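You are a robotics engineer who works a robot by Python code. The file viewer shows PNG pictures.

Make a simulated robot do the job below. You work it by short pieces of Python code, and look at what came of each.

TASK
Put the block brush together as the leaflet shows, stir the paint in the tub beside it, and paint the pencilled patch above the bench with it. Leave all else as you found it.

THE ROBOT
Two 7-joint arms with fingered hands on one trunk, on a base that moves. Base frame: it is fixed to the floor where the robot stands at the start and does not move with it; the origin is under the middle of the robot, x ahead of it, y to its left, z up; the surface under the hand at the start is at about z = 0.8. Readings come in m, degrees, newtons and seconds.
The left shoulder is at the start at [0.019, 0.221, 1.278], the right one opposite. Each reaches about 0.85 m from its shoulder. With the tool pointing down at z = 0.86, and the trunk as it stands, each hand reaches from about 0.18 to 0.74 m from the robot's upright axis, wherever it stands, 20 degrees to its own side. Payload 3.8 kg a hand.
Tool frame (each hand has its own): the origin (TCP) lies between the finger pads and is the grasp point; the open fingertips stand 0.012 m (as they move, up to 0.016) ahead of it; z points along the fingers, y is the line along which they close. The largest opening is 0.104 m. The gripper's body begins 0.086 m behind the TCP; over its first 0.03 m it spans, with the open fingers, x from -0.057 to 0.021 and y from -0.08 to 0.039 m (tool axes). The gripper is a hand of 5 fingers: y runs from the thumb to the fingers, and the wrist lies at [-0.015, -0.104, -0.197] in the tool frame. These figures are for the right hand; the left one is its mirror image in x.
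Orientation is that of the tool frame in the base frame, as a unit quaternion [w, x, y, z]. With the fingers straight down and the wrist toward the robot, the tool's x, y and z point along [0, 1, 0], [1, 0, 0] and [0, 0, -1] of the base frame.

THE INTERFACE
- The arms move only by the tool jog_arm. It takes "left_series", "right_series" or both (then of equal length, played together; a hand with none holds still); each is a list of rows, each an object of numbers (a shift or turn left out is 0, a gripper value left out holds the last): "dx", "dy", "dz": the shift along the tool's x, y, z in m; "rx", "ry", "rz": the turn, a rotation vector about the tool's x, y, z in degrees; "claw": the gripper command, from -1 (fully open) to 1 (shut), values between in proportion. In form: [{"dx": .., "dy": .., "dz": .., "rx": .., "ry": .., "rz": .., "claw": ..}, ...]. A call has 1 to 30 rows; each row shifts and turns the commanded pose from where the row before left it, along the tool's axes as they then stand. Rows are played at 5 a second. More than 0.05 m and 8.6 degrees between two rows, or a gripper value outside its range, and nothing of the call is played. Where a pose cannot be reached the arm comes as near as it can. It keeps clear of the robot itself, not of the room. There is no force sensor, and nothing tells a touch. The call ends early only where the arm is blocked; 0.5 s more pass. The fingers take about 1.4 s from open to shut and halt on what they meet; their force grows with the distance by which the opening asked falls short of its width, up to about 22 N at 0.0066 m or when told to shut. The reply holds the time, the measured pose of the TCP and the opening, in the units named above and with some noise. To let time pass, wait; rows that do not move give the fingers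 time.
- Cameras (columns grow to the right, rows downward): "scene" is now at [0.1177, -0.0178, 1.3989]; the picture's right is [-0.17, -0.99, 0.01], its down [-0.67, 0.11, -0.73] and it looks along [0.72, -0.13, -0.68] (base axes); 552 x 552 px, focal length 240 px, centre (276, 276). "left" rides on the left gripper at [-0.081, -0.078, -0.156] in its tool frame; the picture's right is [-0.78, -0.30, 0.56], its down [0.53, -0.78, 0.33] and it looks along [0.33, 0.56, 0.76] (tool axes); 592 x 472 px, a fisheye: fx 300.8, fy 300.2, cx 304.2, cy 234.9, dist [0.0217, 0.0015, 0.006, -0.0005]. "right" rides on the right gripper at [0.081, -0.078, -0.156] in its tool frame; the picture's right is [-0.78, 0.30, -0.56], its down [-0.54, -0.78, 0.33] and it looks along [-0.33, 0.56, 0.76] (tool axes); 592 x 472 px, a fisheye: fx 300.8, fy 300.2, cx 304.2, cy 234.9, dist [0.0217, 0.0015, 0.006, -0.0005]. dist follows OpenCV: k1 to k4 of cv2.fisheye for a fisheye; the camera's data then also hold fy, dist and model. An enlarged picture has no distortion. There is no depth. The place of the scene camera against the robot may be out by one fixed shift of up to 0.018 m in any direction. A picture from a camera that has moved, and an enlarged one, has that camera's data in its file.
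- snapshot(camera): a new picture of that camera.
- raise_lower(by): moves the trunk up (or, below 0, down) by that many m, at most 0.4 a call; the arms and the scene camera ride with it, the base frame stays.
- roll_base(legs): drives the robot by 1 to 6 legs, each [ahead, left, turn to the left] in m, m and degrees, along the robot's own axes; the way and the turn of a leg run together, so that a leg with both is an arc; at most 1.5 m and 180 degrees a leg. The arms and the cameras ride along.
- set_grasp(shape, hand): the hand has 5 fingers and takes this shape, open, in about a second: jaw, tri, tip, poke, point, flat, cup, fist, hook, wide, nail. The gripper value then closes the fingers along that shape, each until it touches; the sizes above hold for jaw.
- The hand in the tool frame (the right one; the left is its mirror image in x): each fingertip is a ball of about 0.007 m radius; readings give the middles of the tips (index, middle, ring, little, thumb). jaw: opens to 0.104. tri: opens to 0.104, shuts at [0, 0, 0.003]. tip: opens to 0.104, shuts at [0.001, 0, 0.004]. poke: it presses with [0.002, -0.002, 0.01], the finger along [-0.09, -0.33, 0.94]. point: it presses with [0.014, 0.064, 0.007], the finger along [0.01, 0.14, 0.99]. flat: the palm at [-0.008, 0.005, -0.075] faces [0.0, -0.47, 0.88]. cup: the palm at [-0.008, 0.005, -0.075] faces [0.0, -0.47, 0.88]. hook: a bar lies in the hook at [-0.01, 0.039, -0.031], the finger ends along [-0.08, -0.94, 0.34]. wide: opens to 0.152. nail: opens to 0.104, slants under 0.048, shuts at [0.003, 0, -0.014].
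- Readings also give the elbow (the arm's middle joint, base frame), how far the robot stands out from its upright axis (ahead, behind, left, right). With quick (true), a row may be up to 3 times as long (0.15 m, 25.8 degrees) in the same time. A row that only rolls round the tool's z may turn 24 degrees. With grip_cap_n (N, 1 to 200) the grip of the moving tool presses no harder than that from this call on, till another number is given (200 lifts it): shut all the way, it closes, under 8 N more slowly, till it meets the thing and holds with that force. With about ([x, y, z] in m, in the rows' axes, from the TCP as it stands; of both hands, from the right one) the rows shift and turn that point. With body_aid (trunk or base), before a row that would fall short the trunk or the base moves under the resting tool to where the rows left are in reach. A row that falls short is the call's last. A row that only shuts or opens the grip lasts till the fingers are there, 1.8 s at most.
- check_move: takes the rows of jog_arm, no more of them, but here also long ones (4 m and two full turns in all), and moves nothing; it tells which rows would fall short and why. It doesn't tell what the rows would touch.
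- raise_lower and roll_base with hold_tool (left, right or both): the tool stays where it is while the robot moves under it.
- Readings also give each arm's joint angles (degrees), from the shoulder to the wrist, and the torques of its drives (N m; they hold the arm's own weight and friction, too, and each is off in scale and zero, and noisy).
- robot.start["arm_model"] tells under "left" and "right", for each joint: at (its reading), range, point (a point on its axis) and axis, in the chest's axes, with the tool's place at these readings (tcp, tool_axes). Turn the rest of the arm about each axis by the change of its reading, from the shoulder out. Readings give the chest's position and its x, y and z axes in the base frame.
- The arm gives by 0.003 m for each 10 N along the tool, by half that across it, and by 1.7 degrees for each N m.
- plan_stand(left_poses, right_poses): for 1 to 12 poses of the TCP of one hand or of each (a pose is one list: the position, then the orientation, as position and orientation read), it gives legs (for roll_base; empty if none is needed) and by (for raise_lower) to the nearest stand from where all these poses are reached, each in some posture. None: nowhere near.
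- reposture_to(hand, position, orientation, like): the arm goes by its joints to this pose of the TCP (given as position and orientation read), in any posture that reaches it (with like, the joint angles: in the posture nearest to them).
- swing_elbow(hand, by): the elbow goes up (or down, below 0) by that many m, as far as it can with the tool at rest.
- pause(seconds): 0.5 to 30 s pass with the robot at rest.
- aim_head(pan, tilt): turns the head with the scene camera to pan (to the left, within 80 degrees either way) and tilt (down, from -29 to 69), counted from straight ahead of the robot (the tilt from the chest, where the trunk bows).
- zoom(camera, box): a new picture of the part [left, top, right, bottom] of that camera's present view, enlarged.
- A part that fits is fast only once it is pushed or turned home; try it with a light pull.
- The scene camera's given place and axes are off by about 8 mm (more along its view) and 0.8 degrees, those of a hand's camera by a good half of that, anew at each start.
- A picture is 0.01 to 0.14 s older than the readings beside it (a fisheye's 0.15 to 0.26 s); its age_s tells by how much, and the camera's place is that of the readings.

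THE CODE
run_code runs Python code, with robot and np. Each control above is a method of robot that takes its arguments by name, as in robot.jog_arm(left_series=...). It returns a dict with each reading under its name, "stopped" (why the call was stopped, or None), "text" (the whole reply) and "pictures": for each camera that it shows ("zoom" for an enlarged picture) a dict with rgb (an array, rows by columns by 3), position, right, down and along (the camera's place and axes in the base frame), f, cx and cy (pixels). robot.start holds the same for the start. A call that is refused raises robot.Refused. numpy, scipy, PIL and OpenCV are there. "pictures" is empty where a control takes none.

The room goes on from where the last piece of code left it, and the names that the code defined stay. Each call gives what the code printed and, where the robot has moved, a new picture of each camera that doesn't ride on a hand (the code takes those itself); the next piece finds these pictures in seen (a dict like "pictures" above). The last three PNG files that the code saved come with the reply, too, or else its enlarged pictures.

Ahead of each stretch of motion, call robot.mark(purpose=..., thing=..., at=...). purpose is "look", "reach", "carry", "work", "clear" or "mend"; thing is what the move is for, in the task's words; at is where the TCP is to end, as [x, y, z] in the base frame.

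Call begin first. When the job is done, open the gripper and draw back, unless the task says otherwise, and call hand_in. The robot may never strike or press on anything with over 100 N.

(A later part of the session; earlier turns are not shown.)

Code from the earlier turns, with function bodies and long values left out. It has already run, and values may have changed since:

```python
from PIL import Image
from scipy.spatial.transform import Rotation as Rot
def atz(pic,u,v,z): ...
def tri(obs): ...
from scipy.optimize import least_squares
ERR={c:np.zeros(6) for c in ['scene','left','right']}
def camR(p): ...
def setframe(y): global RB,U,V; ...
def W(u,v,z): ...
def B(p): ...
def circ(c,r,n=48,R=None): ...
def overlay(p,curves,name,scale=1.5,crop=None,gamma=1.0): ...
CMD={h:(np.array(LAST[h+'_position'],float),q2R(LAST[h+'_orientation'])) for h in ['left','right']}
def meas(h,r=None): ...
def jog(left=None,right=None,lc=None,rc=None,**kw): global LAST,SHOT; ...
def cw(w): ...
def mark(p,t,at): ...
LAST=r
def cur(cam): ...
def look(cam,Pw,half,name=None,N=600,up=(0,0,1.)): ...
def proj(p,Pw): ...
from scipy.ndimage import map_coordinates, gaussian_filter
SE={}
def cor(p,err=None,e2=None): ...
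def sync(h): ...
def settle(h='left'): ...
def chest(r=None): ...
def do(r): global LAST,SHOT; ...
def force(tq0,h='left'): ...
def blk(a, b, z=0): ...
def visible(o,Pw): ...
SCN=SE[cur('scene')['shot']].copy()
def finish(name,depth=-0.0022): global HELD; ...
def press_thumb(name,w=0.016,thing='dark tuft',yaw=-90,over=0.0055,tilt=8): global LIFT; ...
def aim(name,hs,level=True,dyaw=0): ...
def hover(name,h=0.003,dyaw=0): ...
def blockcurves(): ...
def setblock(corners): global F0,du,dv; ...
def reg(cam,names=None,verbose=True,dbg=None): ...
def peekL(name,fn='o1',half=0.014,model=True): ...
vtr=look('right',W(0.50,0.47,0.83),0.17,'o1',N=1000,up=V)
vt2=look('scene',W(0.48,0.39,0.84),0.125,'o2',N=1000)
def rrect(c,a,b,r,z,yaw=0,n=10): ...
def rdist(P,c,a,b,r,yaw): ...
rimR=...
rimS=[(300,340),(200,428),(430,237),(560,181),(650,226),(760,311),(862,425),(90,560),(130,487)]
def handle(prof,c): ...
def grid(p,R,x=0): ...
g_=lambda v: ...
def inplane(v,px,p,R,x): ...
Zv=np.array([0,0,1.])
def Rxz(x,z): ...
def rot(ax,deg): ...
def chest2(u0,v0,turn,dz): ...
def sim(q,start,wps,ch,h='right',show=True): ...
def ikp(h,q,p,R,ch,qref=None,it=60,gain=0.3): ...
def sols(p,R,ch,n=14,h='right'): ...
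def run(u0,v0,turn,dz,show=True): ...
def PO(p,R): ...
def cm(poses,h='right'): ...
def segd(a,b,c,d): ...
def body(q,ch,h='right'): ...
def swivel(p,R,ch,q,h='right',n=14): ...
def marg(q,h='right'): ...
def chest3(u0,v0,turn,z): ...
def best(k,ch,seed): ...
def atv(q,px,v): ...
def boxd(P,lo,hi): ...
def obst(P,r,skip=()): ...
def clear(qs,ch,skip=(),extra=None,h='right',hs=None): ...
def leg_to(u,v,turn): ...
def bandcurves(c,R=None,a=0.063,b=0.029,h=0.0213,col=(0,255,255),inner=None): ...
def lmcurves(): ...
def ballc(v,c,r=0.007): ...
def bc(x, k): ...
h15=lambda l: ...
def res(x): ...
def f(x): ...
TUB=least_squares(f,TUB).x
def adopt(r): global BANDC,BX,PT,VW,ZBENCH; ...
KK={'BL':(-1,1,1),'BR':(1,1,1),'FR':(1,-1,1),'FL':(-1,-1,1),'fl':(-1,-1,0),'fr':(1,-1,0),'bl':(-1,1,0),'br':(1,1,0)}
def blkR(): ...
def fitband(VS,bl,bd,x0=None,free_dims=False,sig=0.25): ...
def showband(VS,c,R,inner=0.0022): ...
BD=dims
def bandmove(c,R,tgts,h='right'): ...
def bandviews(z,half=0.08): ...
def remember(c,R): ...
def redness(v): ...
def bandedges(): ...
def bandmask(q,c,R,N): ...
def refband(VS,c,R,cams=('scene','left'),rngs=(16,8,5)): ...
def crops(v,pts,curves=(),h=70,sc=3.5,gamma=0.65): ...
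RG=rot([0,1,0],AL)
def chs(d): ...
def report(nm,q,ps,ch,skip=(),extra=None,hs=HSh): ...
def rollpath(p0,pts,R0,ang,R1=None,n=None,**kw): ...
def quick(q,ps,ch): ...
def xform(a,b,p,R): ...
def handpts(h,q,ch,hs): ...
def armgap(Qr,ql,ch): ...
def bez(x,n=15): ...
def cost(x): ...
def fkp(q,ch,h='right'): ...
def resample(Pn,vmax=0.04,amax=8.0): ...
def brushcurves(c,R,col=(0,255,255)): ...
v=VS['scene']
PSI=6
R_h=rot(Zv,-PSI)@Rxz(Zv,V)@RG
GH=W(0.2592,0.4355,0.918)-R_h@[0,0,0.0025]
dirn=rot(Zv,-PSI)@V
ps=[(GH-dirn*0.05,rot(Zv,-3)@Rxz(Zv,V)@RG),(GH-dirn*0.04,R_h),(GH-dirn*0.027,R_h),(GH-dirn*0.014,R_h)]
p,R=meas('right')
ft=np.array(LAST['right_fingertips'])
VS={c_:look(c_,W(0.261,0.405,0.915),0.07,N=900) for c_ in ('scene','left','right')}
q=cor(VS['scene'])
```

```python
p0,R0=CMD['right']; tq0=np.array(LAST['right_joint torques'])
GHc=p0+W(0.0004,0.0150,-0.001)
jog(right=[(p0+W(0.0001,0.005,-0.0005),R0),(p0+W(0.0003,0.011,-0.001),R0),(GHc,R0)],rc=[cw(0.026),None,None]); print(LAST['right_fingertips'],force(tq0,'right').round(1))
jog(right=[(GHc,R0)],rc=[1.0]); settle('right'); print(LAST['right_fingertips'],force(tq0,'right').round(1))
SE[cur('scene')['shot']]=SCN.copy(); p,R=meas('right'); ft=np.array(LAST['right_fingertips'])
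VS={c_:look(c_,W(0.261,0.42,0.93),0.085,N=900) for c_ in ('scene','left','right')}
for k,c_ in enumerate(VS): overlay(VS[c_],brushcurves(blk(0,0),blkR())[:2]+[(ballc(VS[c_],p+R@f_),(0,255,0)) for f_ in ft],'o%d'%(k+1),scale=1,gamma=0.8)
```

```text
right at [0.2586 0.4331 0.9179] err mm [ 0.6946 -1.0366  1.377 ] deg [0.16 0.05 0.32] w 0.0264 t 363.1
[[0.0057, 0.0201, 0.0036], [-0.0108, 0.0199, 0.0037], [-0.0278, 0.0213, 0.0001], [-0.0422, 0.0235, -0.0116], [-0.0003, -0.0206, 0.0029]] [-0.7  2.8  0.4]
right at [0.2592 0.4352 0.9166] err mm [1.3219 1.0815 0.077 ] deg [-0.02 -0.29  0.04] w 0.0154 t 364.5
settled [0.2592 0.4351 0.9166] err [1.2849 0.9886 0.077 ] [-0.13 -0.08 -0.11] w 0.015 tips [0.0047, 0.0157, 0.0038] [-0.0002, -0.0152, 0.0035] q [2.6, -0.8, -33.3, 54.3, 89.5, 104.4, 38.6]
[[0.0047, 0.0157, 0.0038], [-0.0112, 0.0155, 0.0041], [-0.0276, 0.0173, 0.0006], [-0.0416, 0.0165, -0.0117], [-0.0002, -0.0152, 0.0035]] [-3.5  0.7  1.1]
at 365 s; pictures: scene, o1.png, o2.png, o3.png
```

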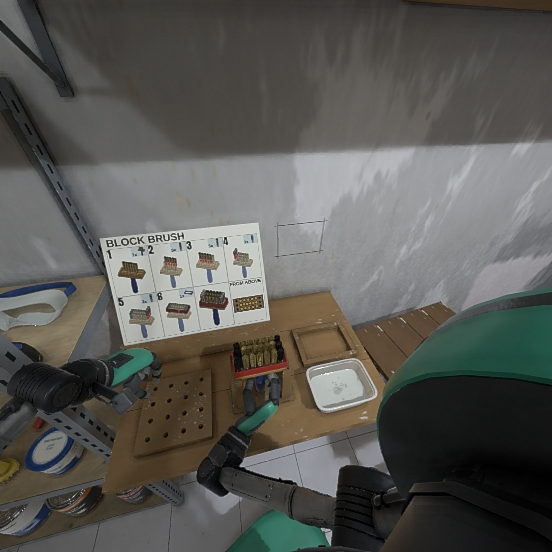

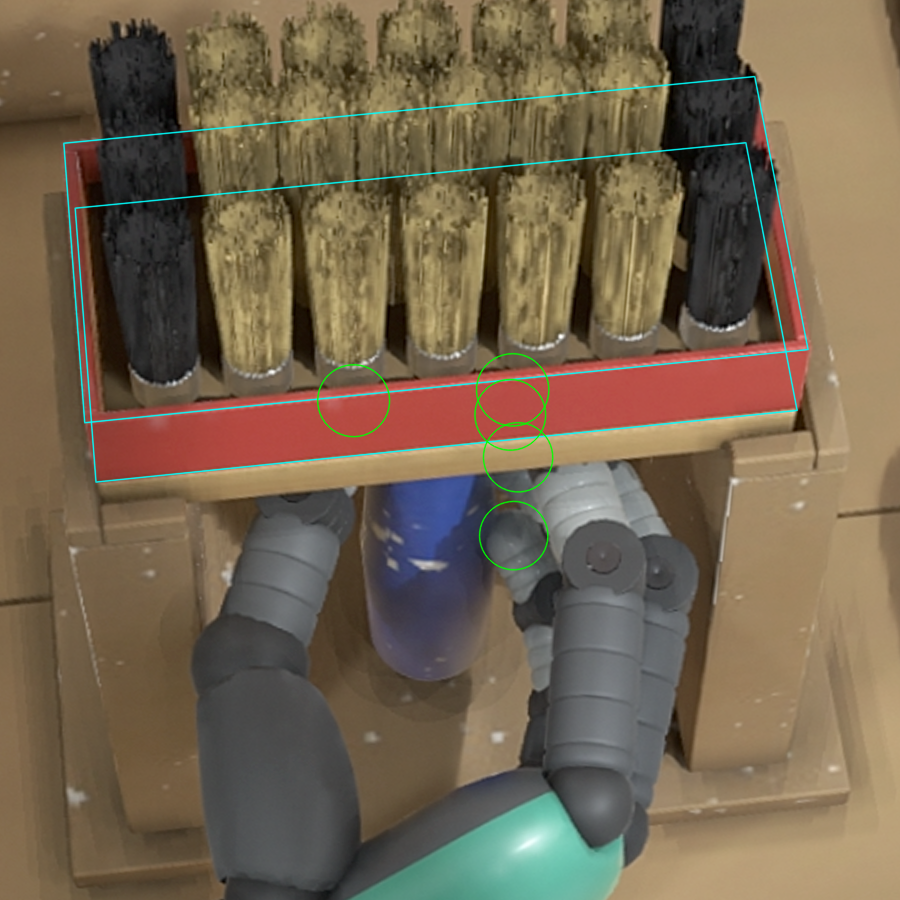

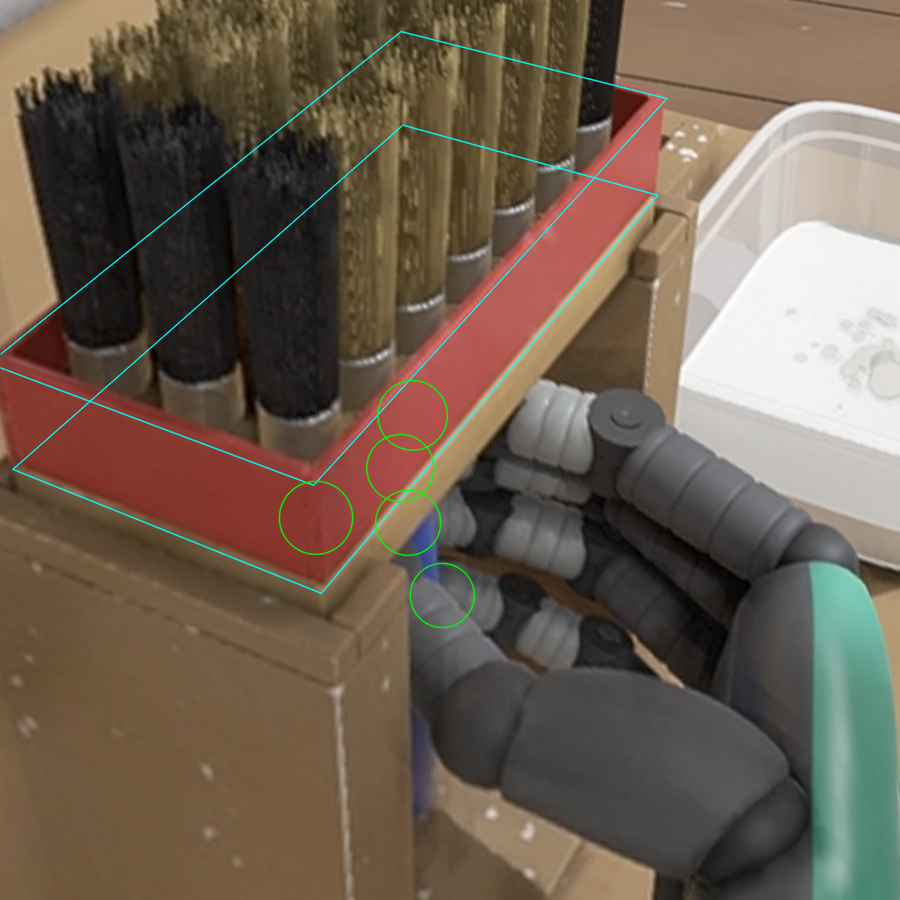

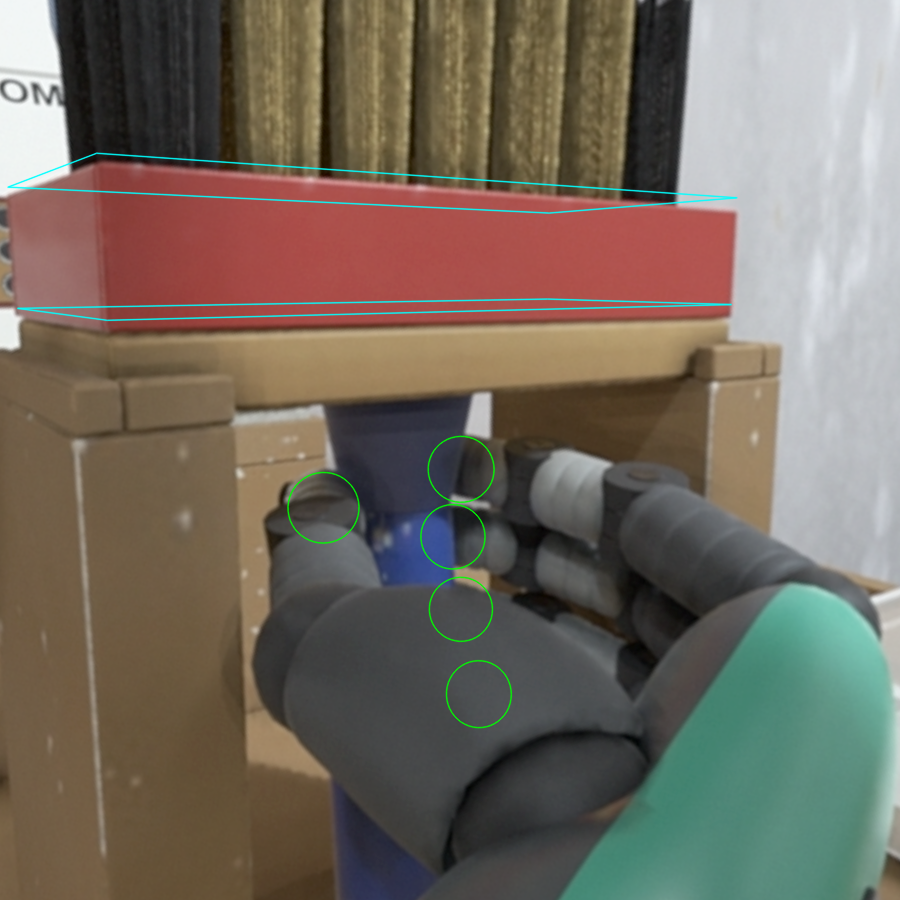

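```python
GRASP=meas('right'); VG=VS; tqG=np.array(LAST['right_joint torques'])
BRT=(GRASP[1].T@(blk(0,0)-GRASP[0]),GRASP[1].T@blkR())   # brush frame in the tool frame
print((BRT[0]*1e3).round(1),BRT[1].round(3))
L=GHc+W(0,-0.02,0.150)
ps=[(GHc+W(0.0005,0,0.005),R0),(GHc+W(0.0005,0,0.014),R0),(GHc+W(0.0005,-0.007,0.030),R0),(GHc+W(0.0005,-0.018,0.06),R0),(GHc+W(0,-0.02,0.10),R0),(GHc+W(0,-0.02,0.135),R0),(L,R0)]
mark('carry','block brush',W(TUB[0],TUB[1],0.912))
jog(right=ps); settle('right'); print(LAST['right_fingertips'])
def brush_now():
    p,R=meas('right'); return p+R@BRT[0],R@BRT[1]
c,Rb_=brush_now(); SE[cur('scene')['shot']]=SCN.copy()
VS={c_:look(c_,c-Rb_[:,2]*0.03,0.115,N=1000) for c_ in ('scene','left','right')}
for k,c_ in enumerate(VS): overlay(VS[c_],brushcurves(c,Rb_),'o%d'%(k+1),scale=1,gamma=0.8)
```

```text
[50.9 -0.  10.3] [[-0.022 -0.187  0.982]
 [ 0.994 -0.109  0.002]
 [ 0.107  0.976  0.189]]
right at [0.2583 0.4165 1.0676] err mm [0.4484 2.3803 1.077 ] deg [-0.08  0.13  0.16] w 0.015 t 366.8
settled [0.2583 0.4165 1.0674] err [0.4484 2.3803 0.877 ] [0.01 0.11 0.17] w 0.0153 tips [0.006, 0.0175, 0.004] [0.0005, -0.016, 0.0031] q [-10.3, 6.7, -34.5, 98.5, 81.5, 103.9, 8.7]
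[[0.006, 0.0175, 0.004], [-0.0113, 0.0145, 0.0041], [-0.0283, 0.0141, 0.0003], [-0.0417, 0.014, -0.012], [0.0005, -0.016, 0.0031]]
at 367 s; pictures: scene, o1.png, o2.png, o3.png
```

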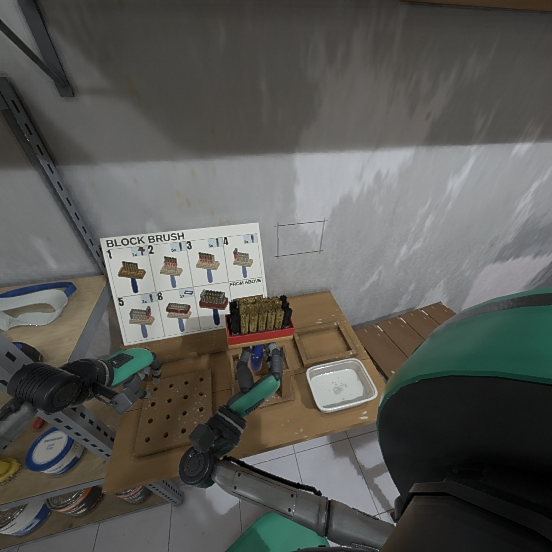

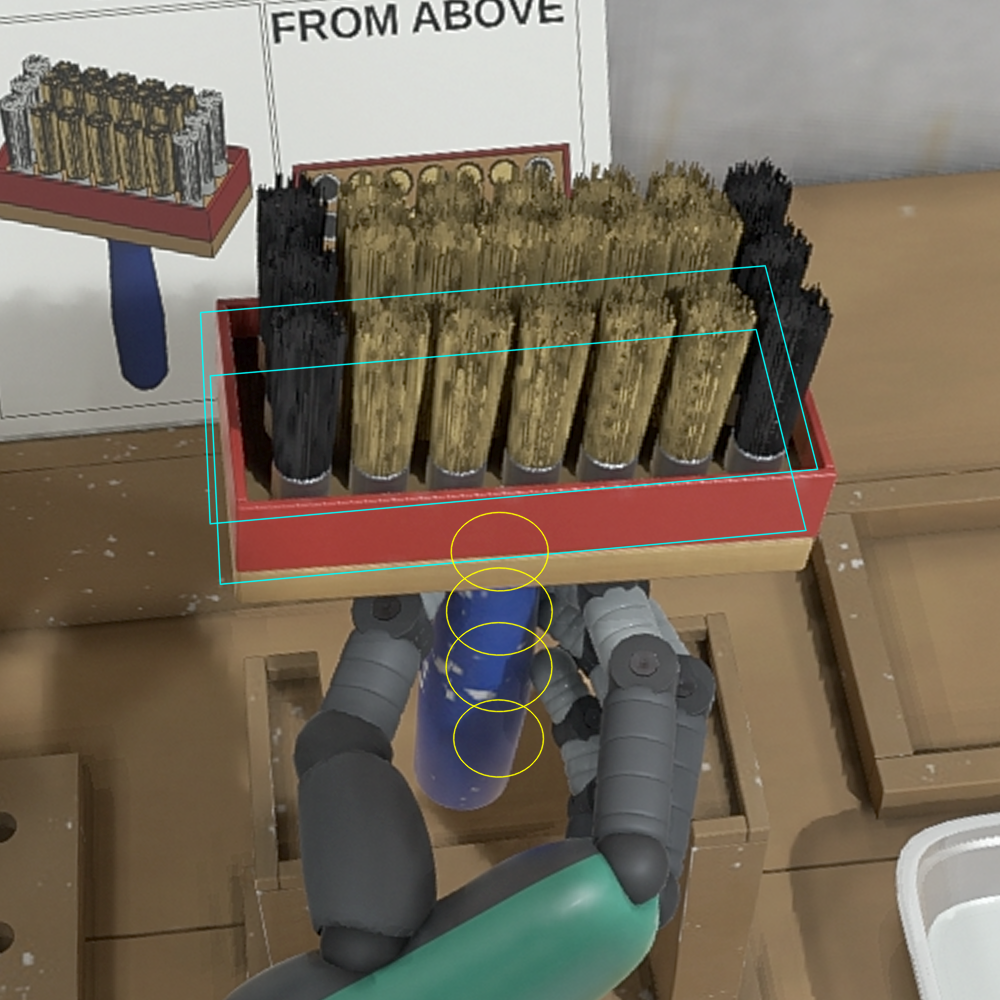

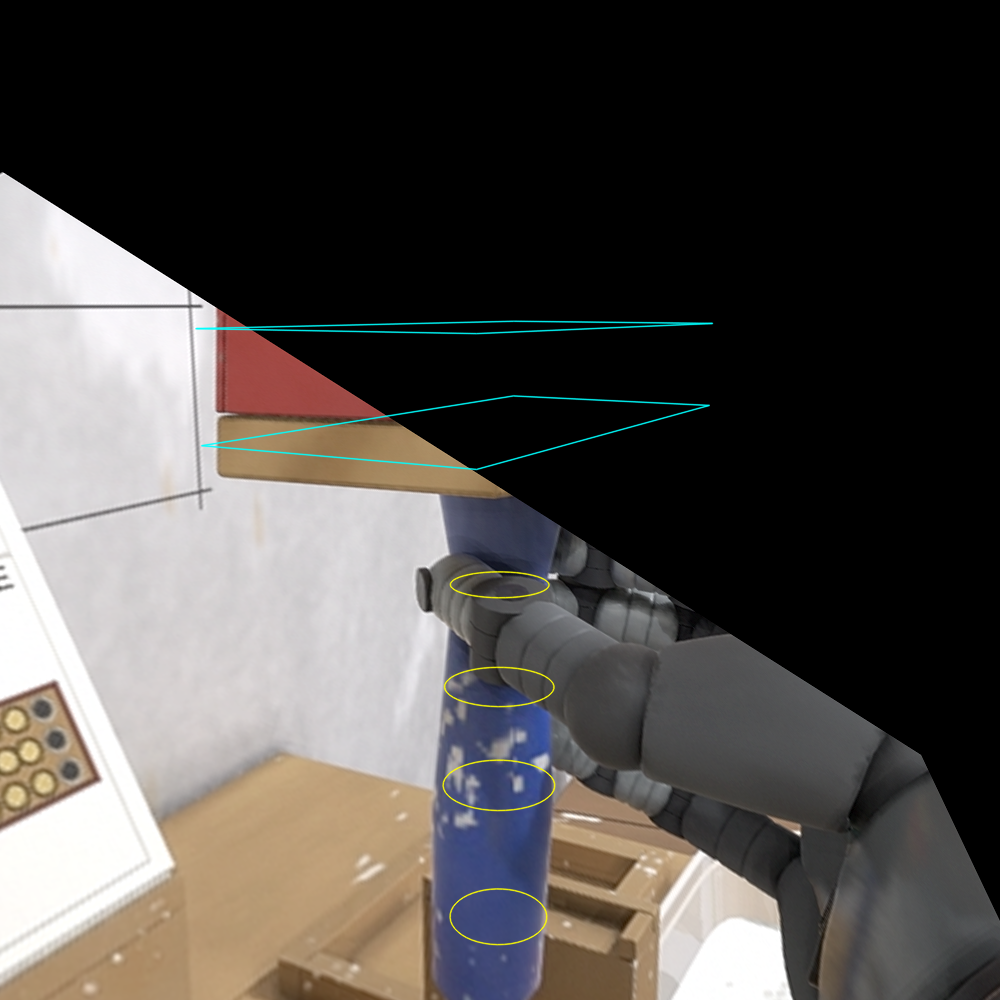

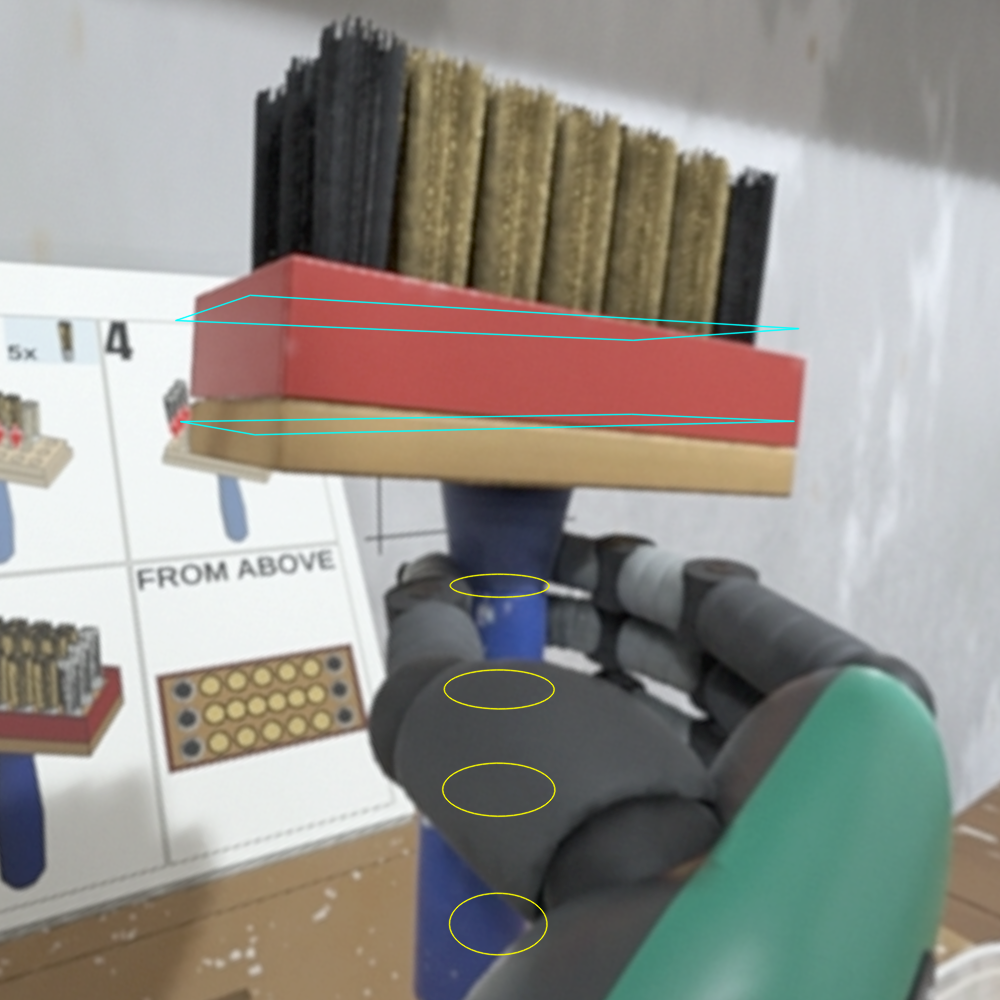

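```python
ZBAND=-0.0125  # band's lower edge relative to the block's top face
def fitbrush(VS,bd,c,Rb_,sigcam=1.0,sig=0.3,extra=None):
    cams=list(bd)
    def pose(x): return c+x[:3]*1e-3,Rot.from_rotvec(np.radians(x[3:6])).as_matrix()@Rb_
    def f(x):
        c2,R2=pose(x); out=list(x[:6]/20)
        for i,cam in enumerate(cams):
            v=VS[cam]; e=x[6+6*i:12+6*i]; q=cor(v,ERR[cam]+(SCN if cam=='scene' else 0)+e*1e-3); out+=list(e/np.array([1,1,1,2,2,3])/sigcam)
            for k,px in bd[cam].items():
                P=c2+R2@(np.array(KK[k])*BD+[0,0,ZBAND]); out+=list((proj(q,P)[0]-px)*np.linalg.norm(P-q['position'])/v['f']*1e3/sig)
        return np.array(out)
    r=least_squares(f,np.zeros(6+6*len(cams)),loss='soft_l1',f_scale=1.5); sd=np.sqrt(np.diag(np.linalg.inv(r.jac.T@r.jac)))
    c2,R2=pose(r.x); print('brush',B(c2).round(4),'moved',B(r.x[:3]).round(1),'turned',B(r.x[3:6]).round(2),'rms %.2f'%np.sqrt(np.mean(r.fun**2)),'sd',sd[:6].round(2)); print(r.x[6:].reshape(-1,6).round(1))
    for i,cam in enumerate(cams): SE[VS[cam]['shot']]=(SCN if cam=='scene' else 0)+r.x[6+6*i:12+6*i]*1e-3
    return c2,R2
def sethold(c,Rb_):
    global BRT
    p,R=meas('right'); BRT=(R.T@(c-p),R.T@Rb_); print('in tool',(BRT[0]*1e3).round(1),'axis',BRT[1][:,2].round(3),'neck',((BRT[0]-0.0525*BRT[1][:,2])*1e3).round(1))
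BRT0=BRT
bd={'scene':dict(BL=(215,300),FL=(239,508),fl=(236,573),FR=(836,475),fr=(820,537)),'right':dict(BL=(195,298),bl=(191,398),FL=(296,253),fl=(291,398),FR=(805,359),fr=(797,446)),'left':dict(bl=(217,411))}
c,Rb_=fitbrush(VS,bd,c,Rb_); sethold(c,Rb_)
def tipcurves(c,R,col=(0,255,0)):
    cs=[(circ(c+R@[a*0.0492,b*0.0179,0.0495],0.007,R=R),col) for a in(-1,1) for b in(-1,0,1)]
    return cs+[(circ(c+R@[a*0.035,0,0.056],0.007,R=R),(255,0,255)) for a in(-1,1)]
for k,c_ in enumerate(('scene','right')): overlay(VS[c_],brushcurves(c,Rb_)+tipcurves(c,Rb_),'o%d'%(k+1),scale=1,gamma=0.8)
```

```text
brush [0.2622 0.4163 1.1198] moved [ 3.8 -0.5  0.5] turned [-1.47  5.8   2.48] rms 0.73 sd [0.85 0.74 0.77 0.2  0.33 0.2 ]
[[-0.1  0.2  0.3 -0.2 -0.4 -2.7]
 [-1.  -0.1 -0.1  0.6  0.2  1.8]
 [ 0.6  0.1  0.1 -0.1  0.2  0.9]]
in tool [51.4  3.8 10.2] axis [0.969 0.099 0.225] neck [ 0.5 -1.4 -1.6]
at 367 s; pictures: o1.png, o2.png
```

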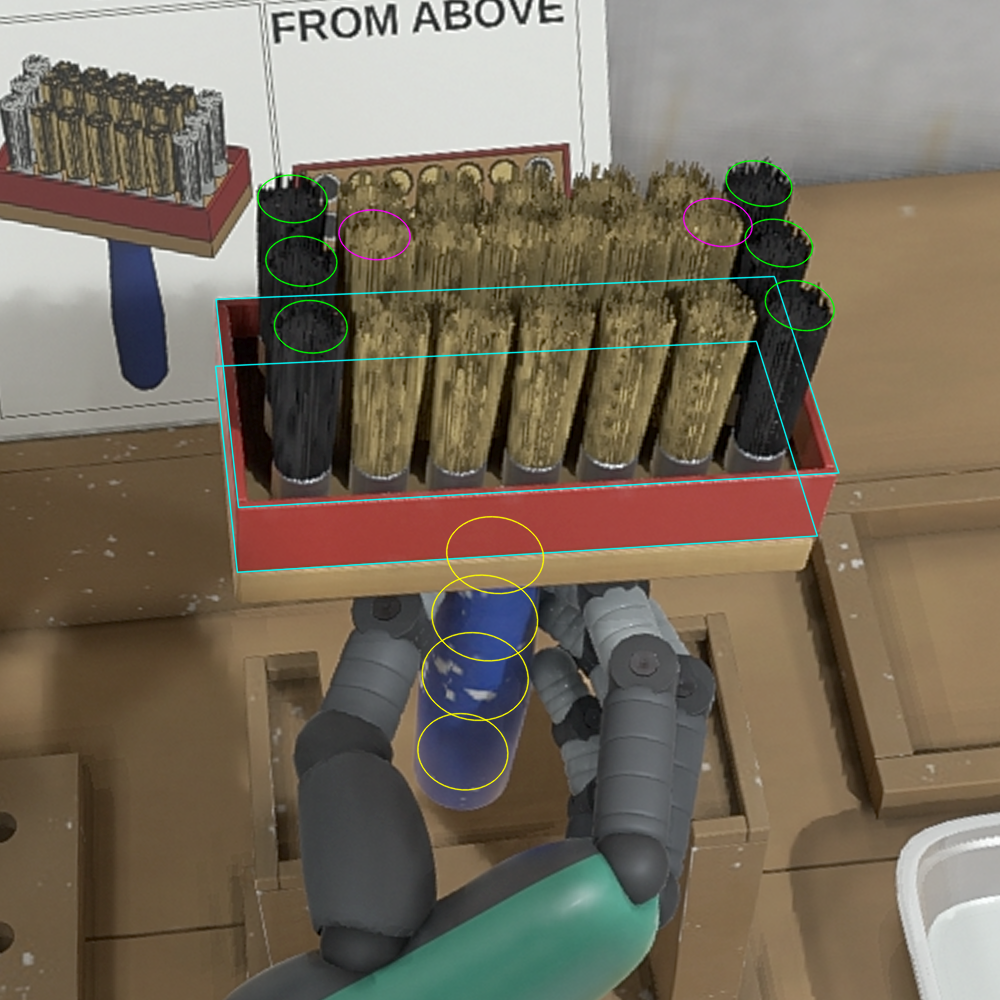

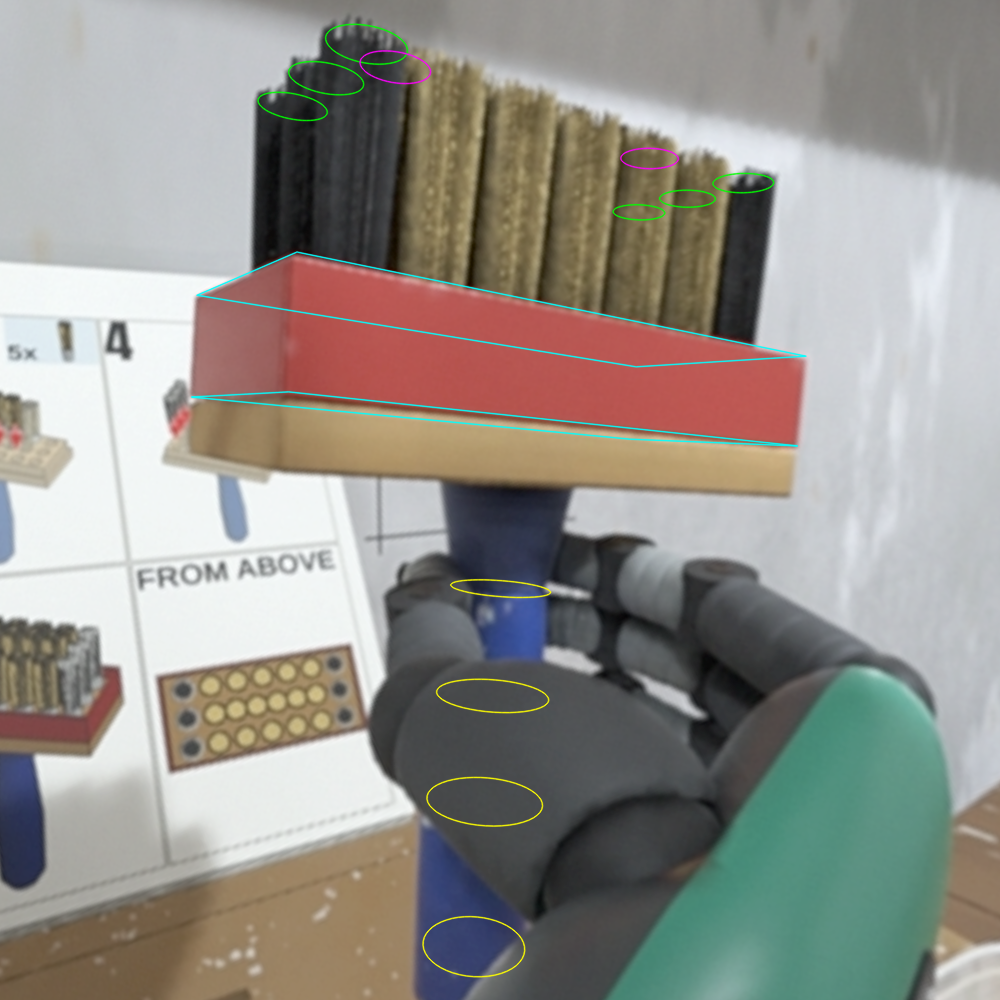

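```python
def handview(N=1000):
    c,Rb_=brush_now(); s=cur('right'); SE[s['shot']]=np.zeros(6); p,R=meas('right')
    return look('right',c+Rb_[:,2]*0.01,0.085,N=N,up=Rb_[:,2])
EDG=None
def edge_samples():
    a,b,h=BD; t=np.linspace(0.08,0.92,24)[:,None]; E=[]
    def add(p0,p1,tt): p0,p1=np.array(p0,float),np.array(p1,float); E.append((p0+(p1-p0)*tt+[0,0,ZBAND],np.tile((p1-p0)/np.linalg.norm(p1-p0),(len(tt),1))))
    add((-a,-b,h),(a,-b,h),t); add((a,-b,0),(-a,-b,0),t); add((-a,b,h),(-a,-b,h),t[::2]); add((-a,-b,0),(-a,b,0),t[::2]); add((a,-b,h),(a,-b,0),t[2:-2:2]); add((-a,b,0),(-a,b,h),t[2:-2:2])
    return np.vstack([e for e,_ in E]),np.vstack([d for _,d in E])
def edge_find(v,c,R,rg):
    P0,D0=edge_samples(); q=cor(v); uv=proj(q,c+P0@R.T); tn=proj(q,c+(P0+D0*1e-3)@R.T)-uv; n=np.c_[tn[:,1],-tn[:,0]]/np.linalg.norm(tn,axis=1)[:,None]
    im=gaussian_filter(v['rgb'].astype(float),(1,1,0)); red=(im[...,0]-1.6*im[...,1]+0.6*im[...,2])/(im[...,0]+15)
    ts=np.arange(-rg-5,rg+5.1,0.5); X=uv[:,None]+ts[None,:,None]*n[:,None]; val=map_coordinates(red,[X[...,1],X[...,0]],order=1,mode='nearest')
    g=val[:,:-20]-val[:,20:]; j=g.argmax(1); ii=np.arange(len(j)); ok=(g.max(1)>0.15)&(j>0)&(j<g.shape[1]-1)
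    off=np.zeros(len(j))
    for i in ii:
        w=val[i,j[i]:j[i]+21]; off[i]=ts[j[i]]+0.5*np.clip((w-w[-1])/max(w[0]-w[-1],1e-6),0,1).sum()-0.25
    return P0,uv,n,off,ok,q
def camhold(v,c,R): q=cor(v); Rc=camR(q); return Rc.T@(c-q['position']),Rc.T@R
def set_ref(v,c,R):
    global TRK
    P0,uv,n,off,ok,q=edge_find(v,c,R,12); TRK=dict(bias=off*np.linalg.norm(c-q['position'])/v['f'],ok=ok,cam0=camhold(v,c,R),tool0=BRT); TRK['cam']=TRK['cam0']; print('ref',ok.sum(),len(ok),np.median(off[ok]))
def trackb(fn=None):
    global BRT
    v=handview(); q=cor(v); Rc=camR(q); c,R=q['position']+Rc@TRK['cam'][0],Rc@TRK['cam'][1]; piv=c-R[:,2]*0.0525; prev=BRT
    for rg in (60,25,12,10):
        P0,uv,n,off,ok,q=edge_find(v,c,R,rg); ok&=TRK['ok']; E=uv+(off-TRK['bias']*v['f']/np.linalg.norm(c-q['position']))[:,None]*n
        pv=c-R[:,2]*0.0525
        def pose(x): dR=Rot.from_rotvec(np.radians(x[3:])).as_matrix(); return pv+x[:3]*1e-3+dR@(c-pv),dR@R
        def f(x): c2,R2=pose(x); return np.r_[((proj(q,c2+P0[ok]@R2.T)-E[ok])*n[ok]).sum(1),(pv+x[:3]*1e-3-piv)*1e3/0.7,x[3:]/10]
        r=least_squares(f,np.zeros(6),loss='soft_l1',f_scale=1.5); c,R=pose(r.x)
    TRK['cam']=camhold(v,c,R); Rtc=TRK['tool0'][1]@TRK['cam0'][1].T
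    BRT=(TRK['tool0'][0]+Rtc@(TRK['cam'][0]-TRK['cam0'][0]),Rtc@TRK['cam'][1])
    w=np.degrees(Rot.from_matrix(prev[1].T@BRT[1]).as_rotvec()); cw_,Rw=brush_now()
    print('track n %d mad %.2f'%(ok.sum(),np.median(np.abs(r.fun[:-6]))),'turn(long,short,axis)',w.round(2),'neck',((BRT[0]-0.0525*BRT[1][:,2])*1e3).round(1),'| tip',B(cw_+Rw[:,2]*0.056).round(4),'axis',B(Rw[:,2]).round(3),'long',B(Rw[:,0]).round(3))
    if fn: overlay(v,brushcurves(c,R)[:2]+tipcurves(c,R),fn,scale=0.8,gamma=0.8)
    return v
set_ref(VS['right'],c,Rb_); _=trackb()
SE[cur('scene')['shot']]=SCN.copy(); vt3=look('scene',W(0.47,0.386,0.835),0.125,N=900)
for a_,b_ in zip([(437,460),(566,637),(615,559)],[(446,660),(411,840),(484,817)]): print(B(tri([(cor(vt2),*a_),(cor(vtr),*b_)])[0]).round(4))
def f(x):
    P=[atz(cor(vtr),*p,x[5]) for p in rimR]+[atz(cor(vt2),*p,x[5]) for p in rimS]
    return rdist(P,x[:2],x[2],x[3],x[4],x[6])*1e3
TUB=least_squares(f,TUB).x; print('tub',TUB.round(4))
pp=[atz(cor(vtr),*x,0.8215) for x in [(194,750),(617,750),(405,603),(405,902),(213,622),(597,618),(598,884),(212,884)]]; print(np.array([B(x) for x in pp]).round(4))
rr=least_squares(lambda x:rdist(pp,x[:2],x[2],x[3],x[4],TUB[6])*1e3,[0.47,0.386,0.07,0.05,0.02]); PAINT=rr.x; print(PAINT.round(4),rr.fun.round(1))
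overlay(vt3,[(rrect(TUB[:2],*TUB[2:6],TUB[6]),(255,0,0)),(rrect(PAINT[:2],*PAINT[2:5],0.8215,TUB[6]),(0,0,255))],'o1',scale=1)
```

```text
ref 92 92 0.8755202179251595
track n 89 mad 0.24 turn(long,short,axis) [ 0.1   0.04 -0.11] neck [ 0.4 -1.5 -1.5] | tip [0.268  0.4178 1.1754] axis [0.105 0.024 0.994] long [ 0.993  0.047 -0.106]
[0.4841 0.4163 0.8206]
[0.4723 0.3561 0.8213]
[0.4968 0.3635 0.8214]
tub [0.4717 0.3862 0.0856 0.0614 0.0246 0.8579 0.0084]
[[0.3999 0.3865 0.8215]
 [0.5425 0.3855 0.8215]
 [0.4702 0.4356 0.8215]
 [0.4703 0.3358 0.8215]
 [0.4055 0.4291 0.8215]
 [0.5362 0.4305 0.8215]
 [0.5354 0.3408 0.8215]
 [0.4066 0.3426 0.8215]]
[0.4715 0.386  0.0712 0.0499 0.0208] [ 0.3 -0.2 -0.2  0.2  0.3  0.1  0.3 -0.6]
at 367 s; pictures: o1.png
```

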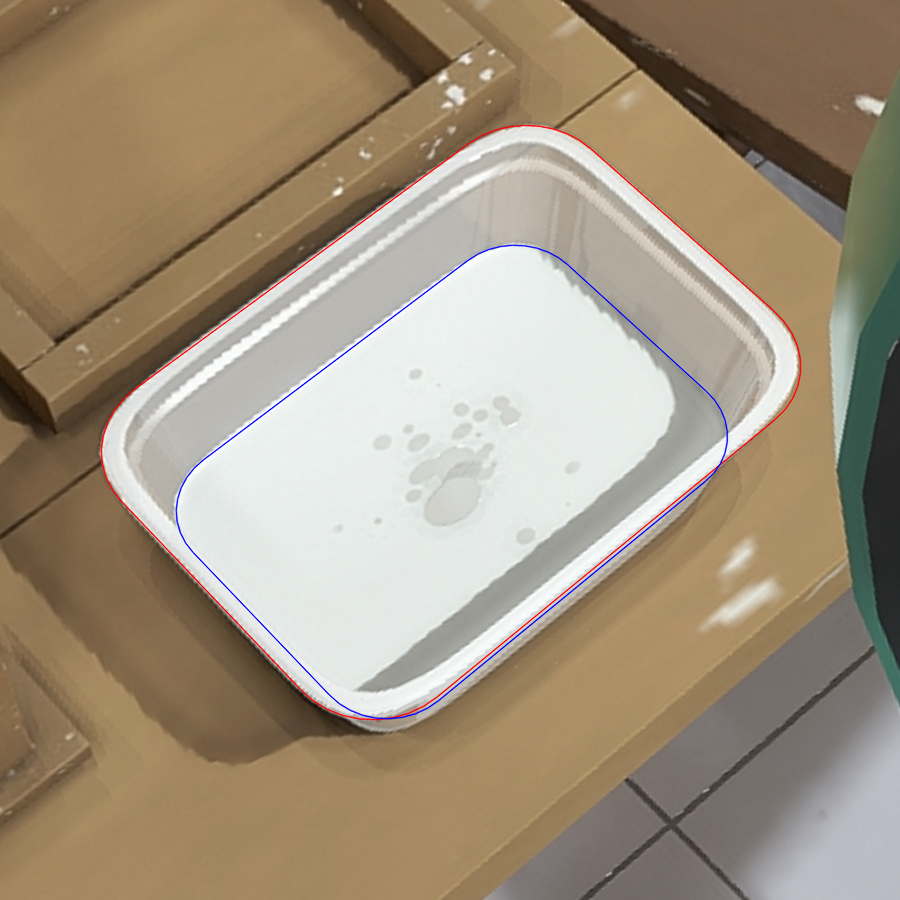

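```python
lg=leg_to(0.31,0.085,3); print(lg)
S1=(0.1913,-0.0085,24.81)
mark('carry','block brush',W(TUB[0],TUB[1],0.912))
r=do(robot.roll_base(legs=[lg],hold_tool='left')); sync('left'); sync('right')
print('base',B(np.r_[r['robot x, y, heading'][:2],0]),r['robot x, y, heading'][2]-21.69,'L',B(CMD['left'][0]),'R',B(CMD['right'][0]),r['left_joint angles'],r['right_fingertips'])
v=trackb('o1')
```

```text
[0.06261681926852382, -0.13852503715911726, -21.81]
base [0.3079 0.0819 0.    ] 3.009999999999998 L [0.0151 0.4203 0.9704] R [0.5295 0.4535 1.0681] [14.9, 87.5, -50.7, 123.9, 51.7, -26.4, 21.2] [[0.006, 0.0175, 0.004], [-0.0111, 0.0149, 0.0036], [-0.0273, 0.0153, 0.0003], [-0.043, 0.0147, -0.0132], [0.0005, -0.0153, 0.0023]]
track n 89 mad 0.35 turn(long,short,axis) [-0.76 -1.1  -0.05] neck [-0.3 -1.5 -1.9] | tip [0.5372 0.4526 1.1755] axis [ 0.091 -0.     0.996] long [ 0.941 -0.327 -0.086]
at 371 s; pictures: scene, o1.png
```

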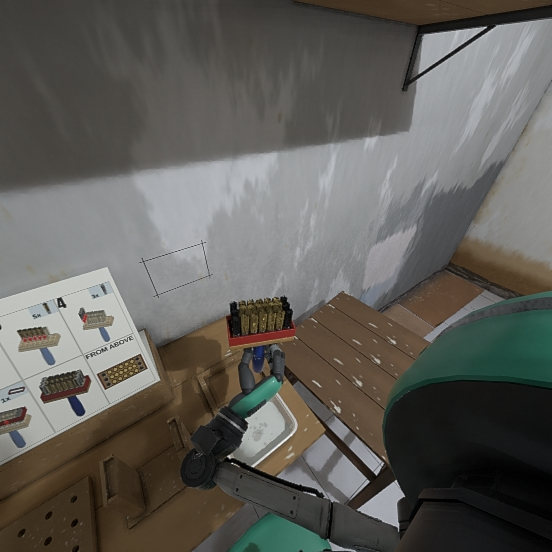

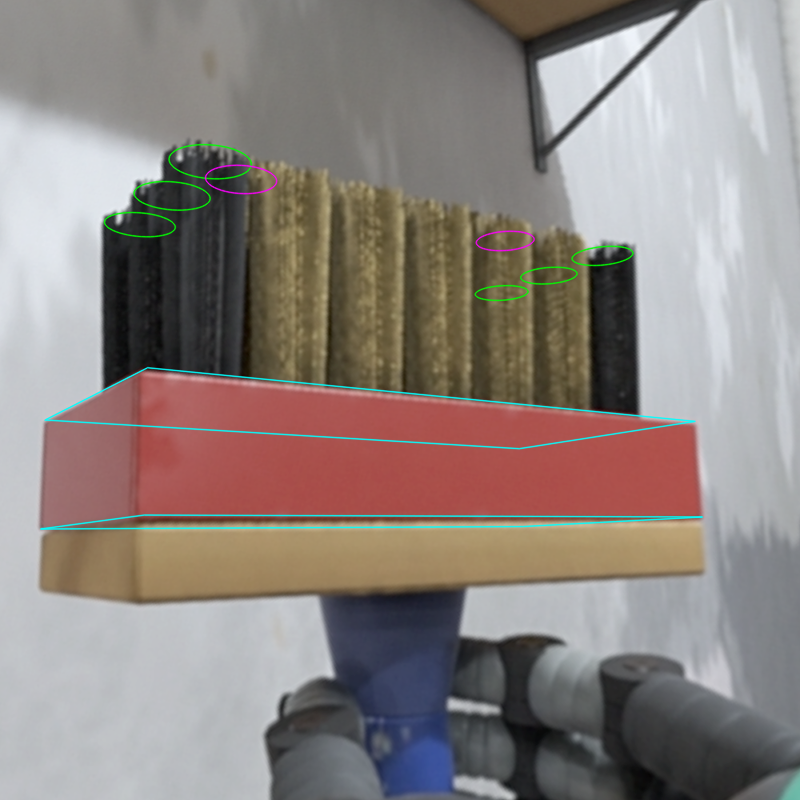

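```python
def toolpose(tip,Rb_):
    R=Rb_@BRT[1].T; return np.array(tip)-Rb_[:,2]*0.056-R@BRT[0],R
def bsp_now():
    pts=[((0,0,-0.135),0.013),((0,0,-0.095),0.014)]+[((a*0.048,b*0.013,-0.008),0.022) for a in(-1,0,1) for b in(-1,1)]+[((a*0.049,b*0.018,0.046),0.009) for a in(-1,0,1) for b in(-1,1)]+[((a*0.035,0,0.052),0.008) for a in(-1,1)]
    return np.array([np.r_[BRT[0]+BRT[1]@np.array(x),r] for x,r in pts])
def Rbr(long,axis): long=np.array(long,float); axis=np.array(axis,float); return np.stack([long,np.cross(axis,long),axis],1)
RBT=rot(Zv,0.5)@Rbr(-U,-Zv); TC=W(0.4716,0.3861,0)
pe,Re=toolpose(TC+[0,0,0.876],RBT); p0,R0=CMD['right']
Rs=rot(V,180)@Re; w=Rot.from_matrix(R0@Rs.T).as_rotvec(); ts=np.linspace(0,1,200); Pn=[]
for t in ts:
    s=np.clip(t/0.6,0,1); a=t*t*(3-2*t)
    Pn.append((np.r_[(p0+(pe-p0)*a)[:2],p0[2]+(pe[2]-p0[2])*t**2.6],rot(V,-180*t)@Rot.from_rotvec(w*(1-s)).as_matrix()@Rs))
ps=resample(Pn,amax=8.2); ch=chest(); print(len(ps),B(pe))
q=report('roll',np.array(LAST['right_joint angles']),ps,ch,skip=('head',),extra=bsp_now())
print(cm(ps+[toolpose(TC+[0,0,0.806],RBT)]))
```

```text
24 [0.4699 0.3876 0.9837]
roll   24 [ -45.   68.  -20.  127.   51.   22. -105.] err 0.000 marg 10 body 0.211 dq 11 {'bench': 0.051, 'standR': 0.038, 'tub': 0.006}
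every row is in reach
right fingertips at the last pose, as now bent (base frame): [[0.528, -0.278, 0.907], [0.532, -0.277, 0.923], [0.531, -0.276, 0.939], [0.523, -0.28, 0.958], [0.545, -0.306, 0.915]]
at 371 s; pictures: scene
```

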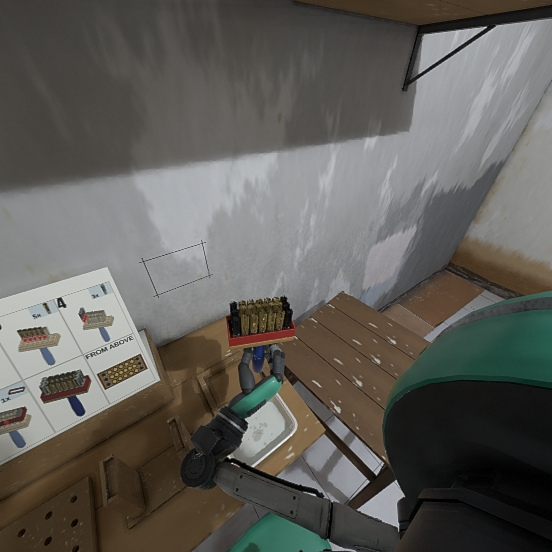

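```python
pe,Re=toolpose(TC+[0,0,0.884],RBT); Pn=[]
for t in ts:
    s=np.clip(t/0.6,0,1); a=t*t*(3-2*t)
    Pn.append((np.r_[(p0+(pe-p0)*a)[:2],p0[2]+(pe[2]-p0[2])*t**3.5],rot(V,-180*t)@Rot.from_rotvec(w*(1-s)).as_matrix()@Rs))
ps=resample(Pn,amax=8.2); report('roll',np.array(LAST['right_joint angles']),ps,ch,skip=('head',),extra=bsp_now())
jog(right=ps); settle('right'); print(LAST['right_fingertips'])
v=trackb('o1')
def tubcurves(): return [(rrect(TUB[:2],*TUB[2:6],TUB[6]),(255,0,0)),(rrect(PAINT[:2],*PAINT[2:5],0.8215,TUB[6]),(0,0,255))]
def tubview(fn,cams=('scene','left'),z=0.87,half=0.13,N=750,model=True):
    SE[cur('scene')['shot']]=SCN.copy(); c,Rb_=brush_now(); vs=[look(c_,TC+[0,0,z],half,N=N) for c_ in cams]
    Image.fromarray(np.concatenate([overlay(v,(tubcurves()+brushcurves(c,Rb_)[:2]+tipcurves(c,Rb_)) if model else [],None,scale=1) for v in vs],1)).save(fn+'.png'); return vs
vs=tubview('o2'); _=tubview('o3',cams=('right',),N=900,half=0.11)
```

```text
roll   24 [ -46.   71.  -19.  128.   55.   23. -109.] err 0.000 marg 10 body 0.211 dq 11 {'bench': 0.054, 'standR': 0.038, 'tub': 0.008}
right at [0.4694 0.388  0.9908] err mm [-0.4854  0.3348 -0.8808] deg [ 0.27  0.11 -0.13] w 0.0144 t 376.4
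settled [0.4694 0.3881 0.9908] err [-0.5414  0.4647 -0.8808] [-0.05  0.15 -0.15] w 0.0144 tips [0.0068, 0.016, 0.0042] [0.0004, -0.0163, 0.0034] q [-52.3, 59.5, -8.9, 128.0, 26.6, 16.0, -84.9]
[[0.0068, 0.016, 0.0042], [-0.0111, 0.0153, 0.0031], [-0.0278, 0.0154, 0.0005], [-0.0422, 0.0144, -0.0133], [0.0004, -0.0163, 0.0034]]
track n 87 mad 0.62 turn(long,short,axis) [ 1.34 -0.97 -0.07] neck [ 1.  -2.  -2.2] | tip [0.4733 0.3835 0.882 ] axis [ 0.014 -0.024 -1.   ] long [-1.    -0.008 -0.014]
at 377 s; pictures: scene, o1.png, o2.png, o3.png
```

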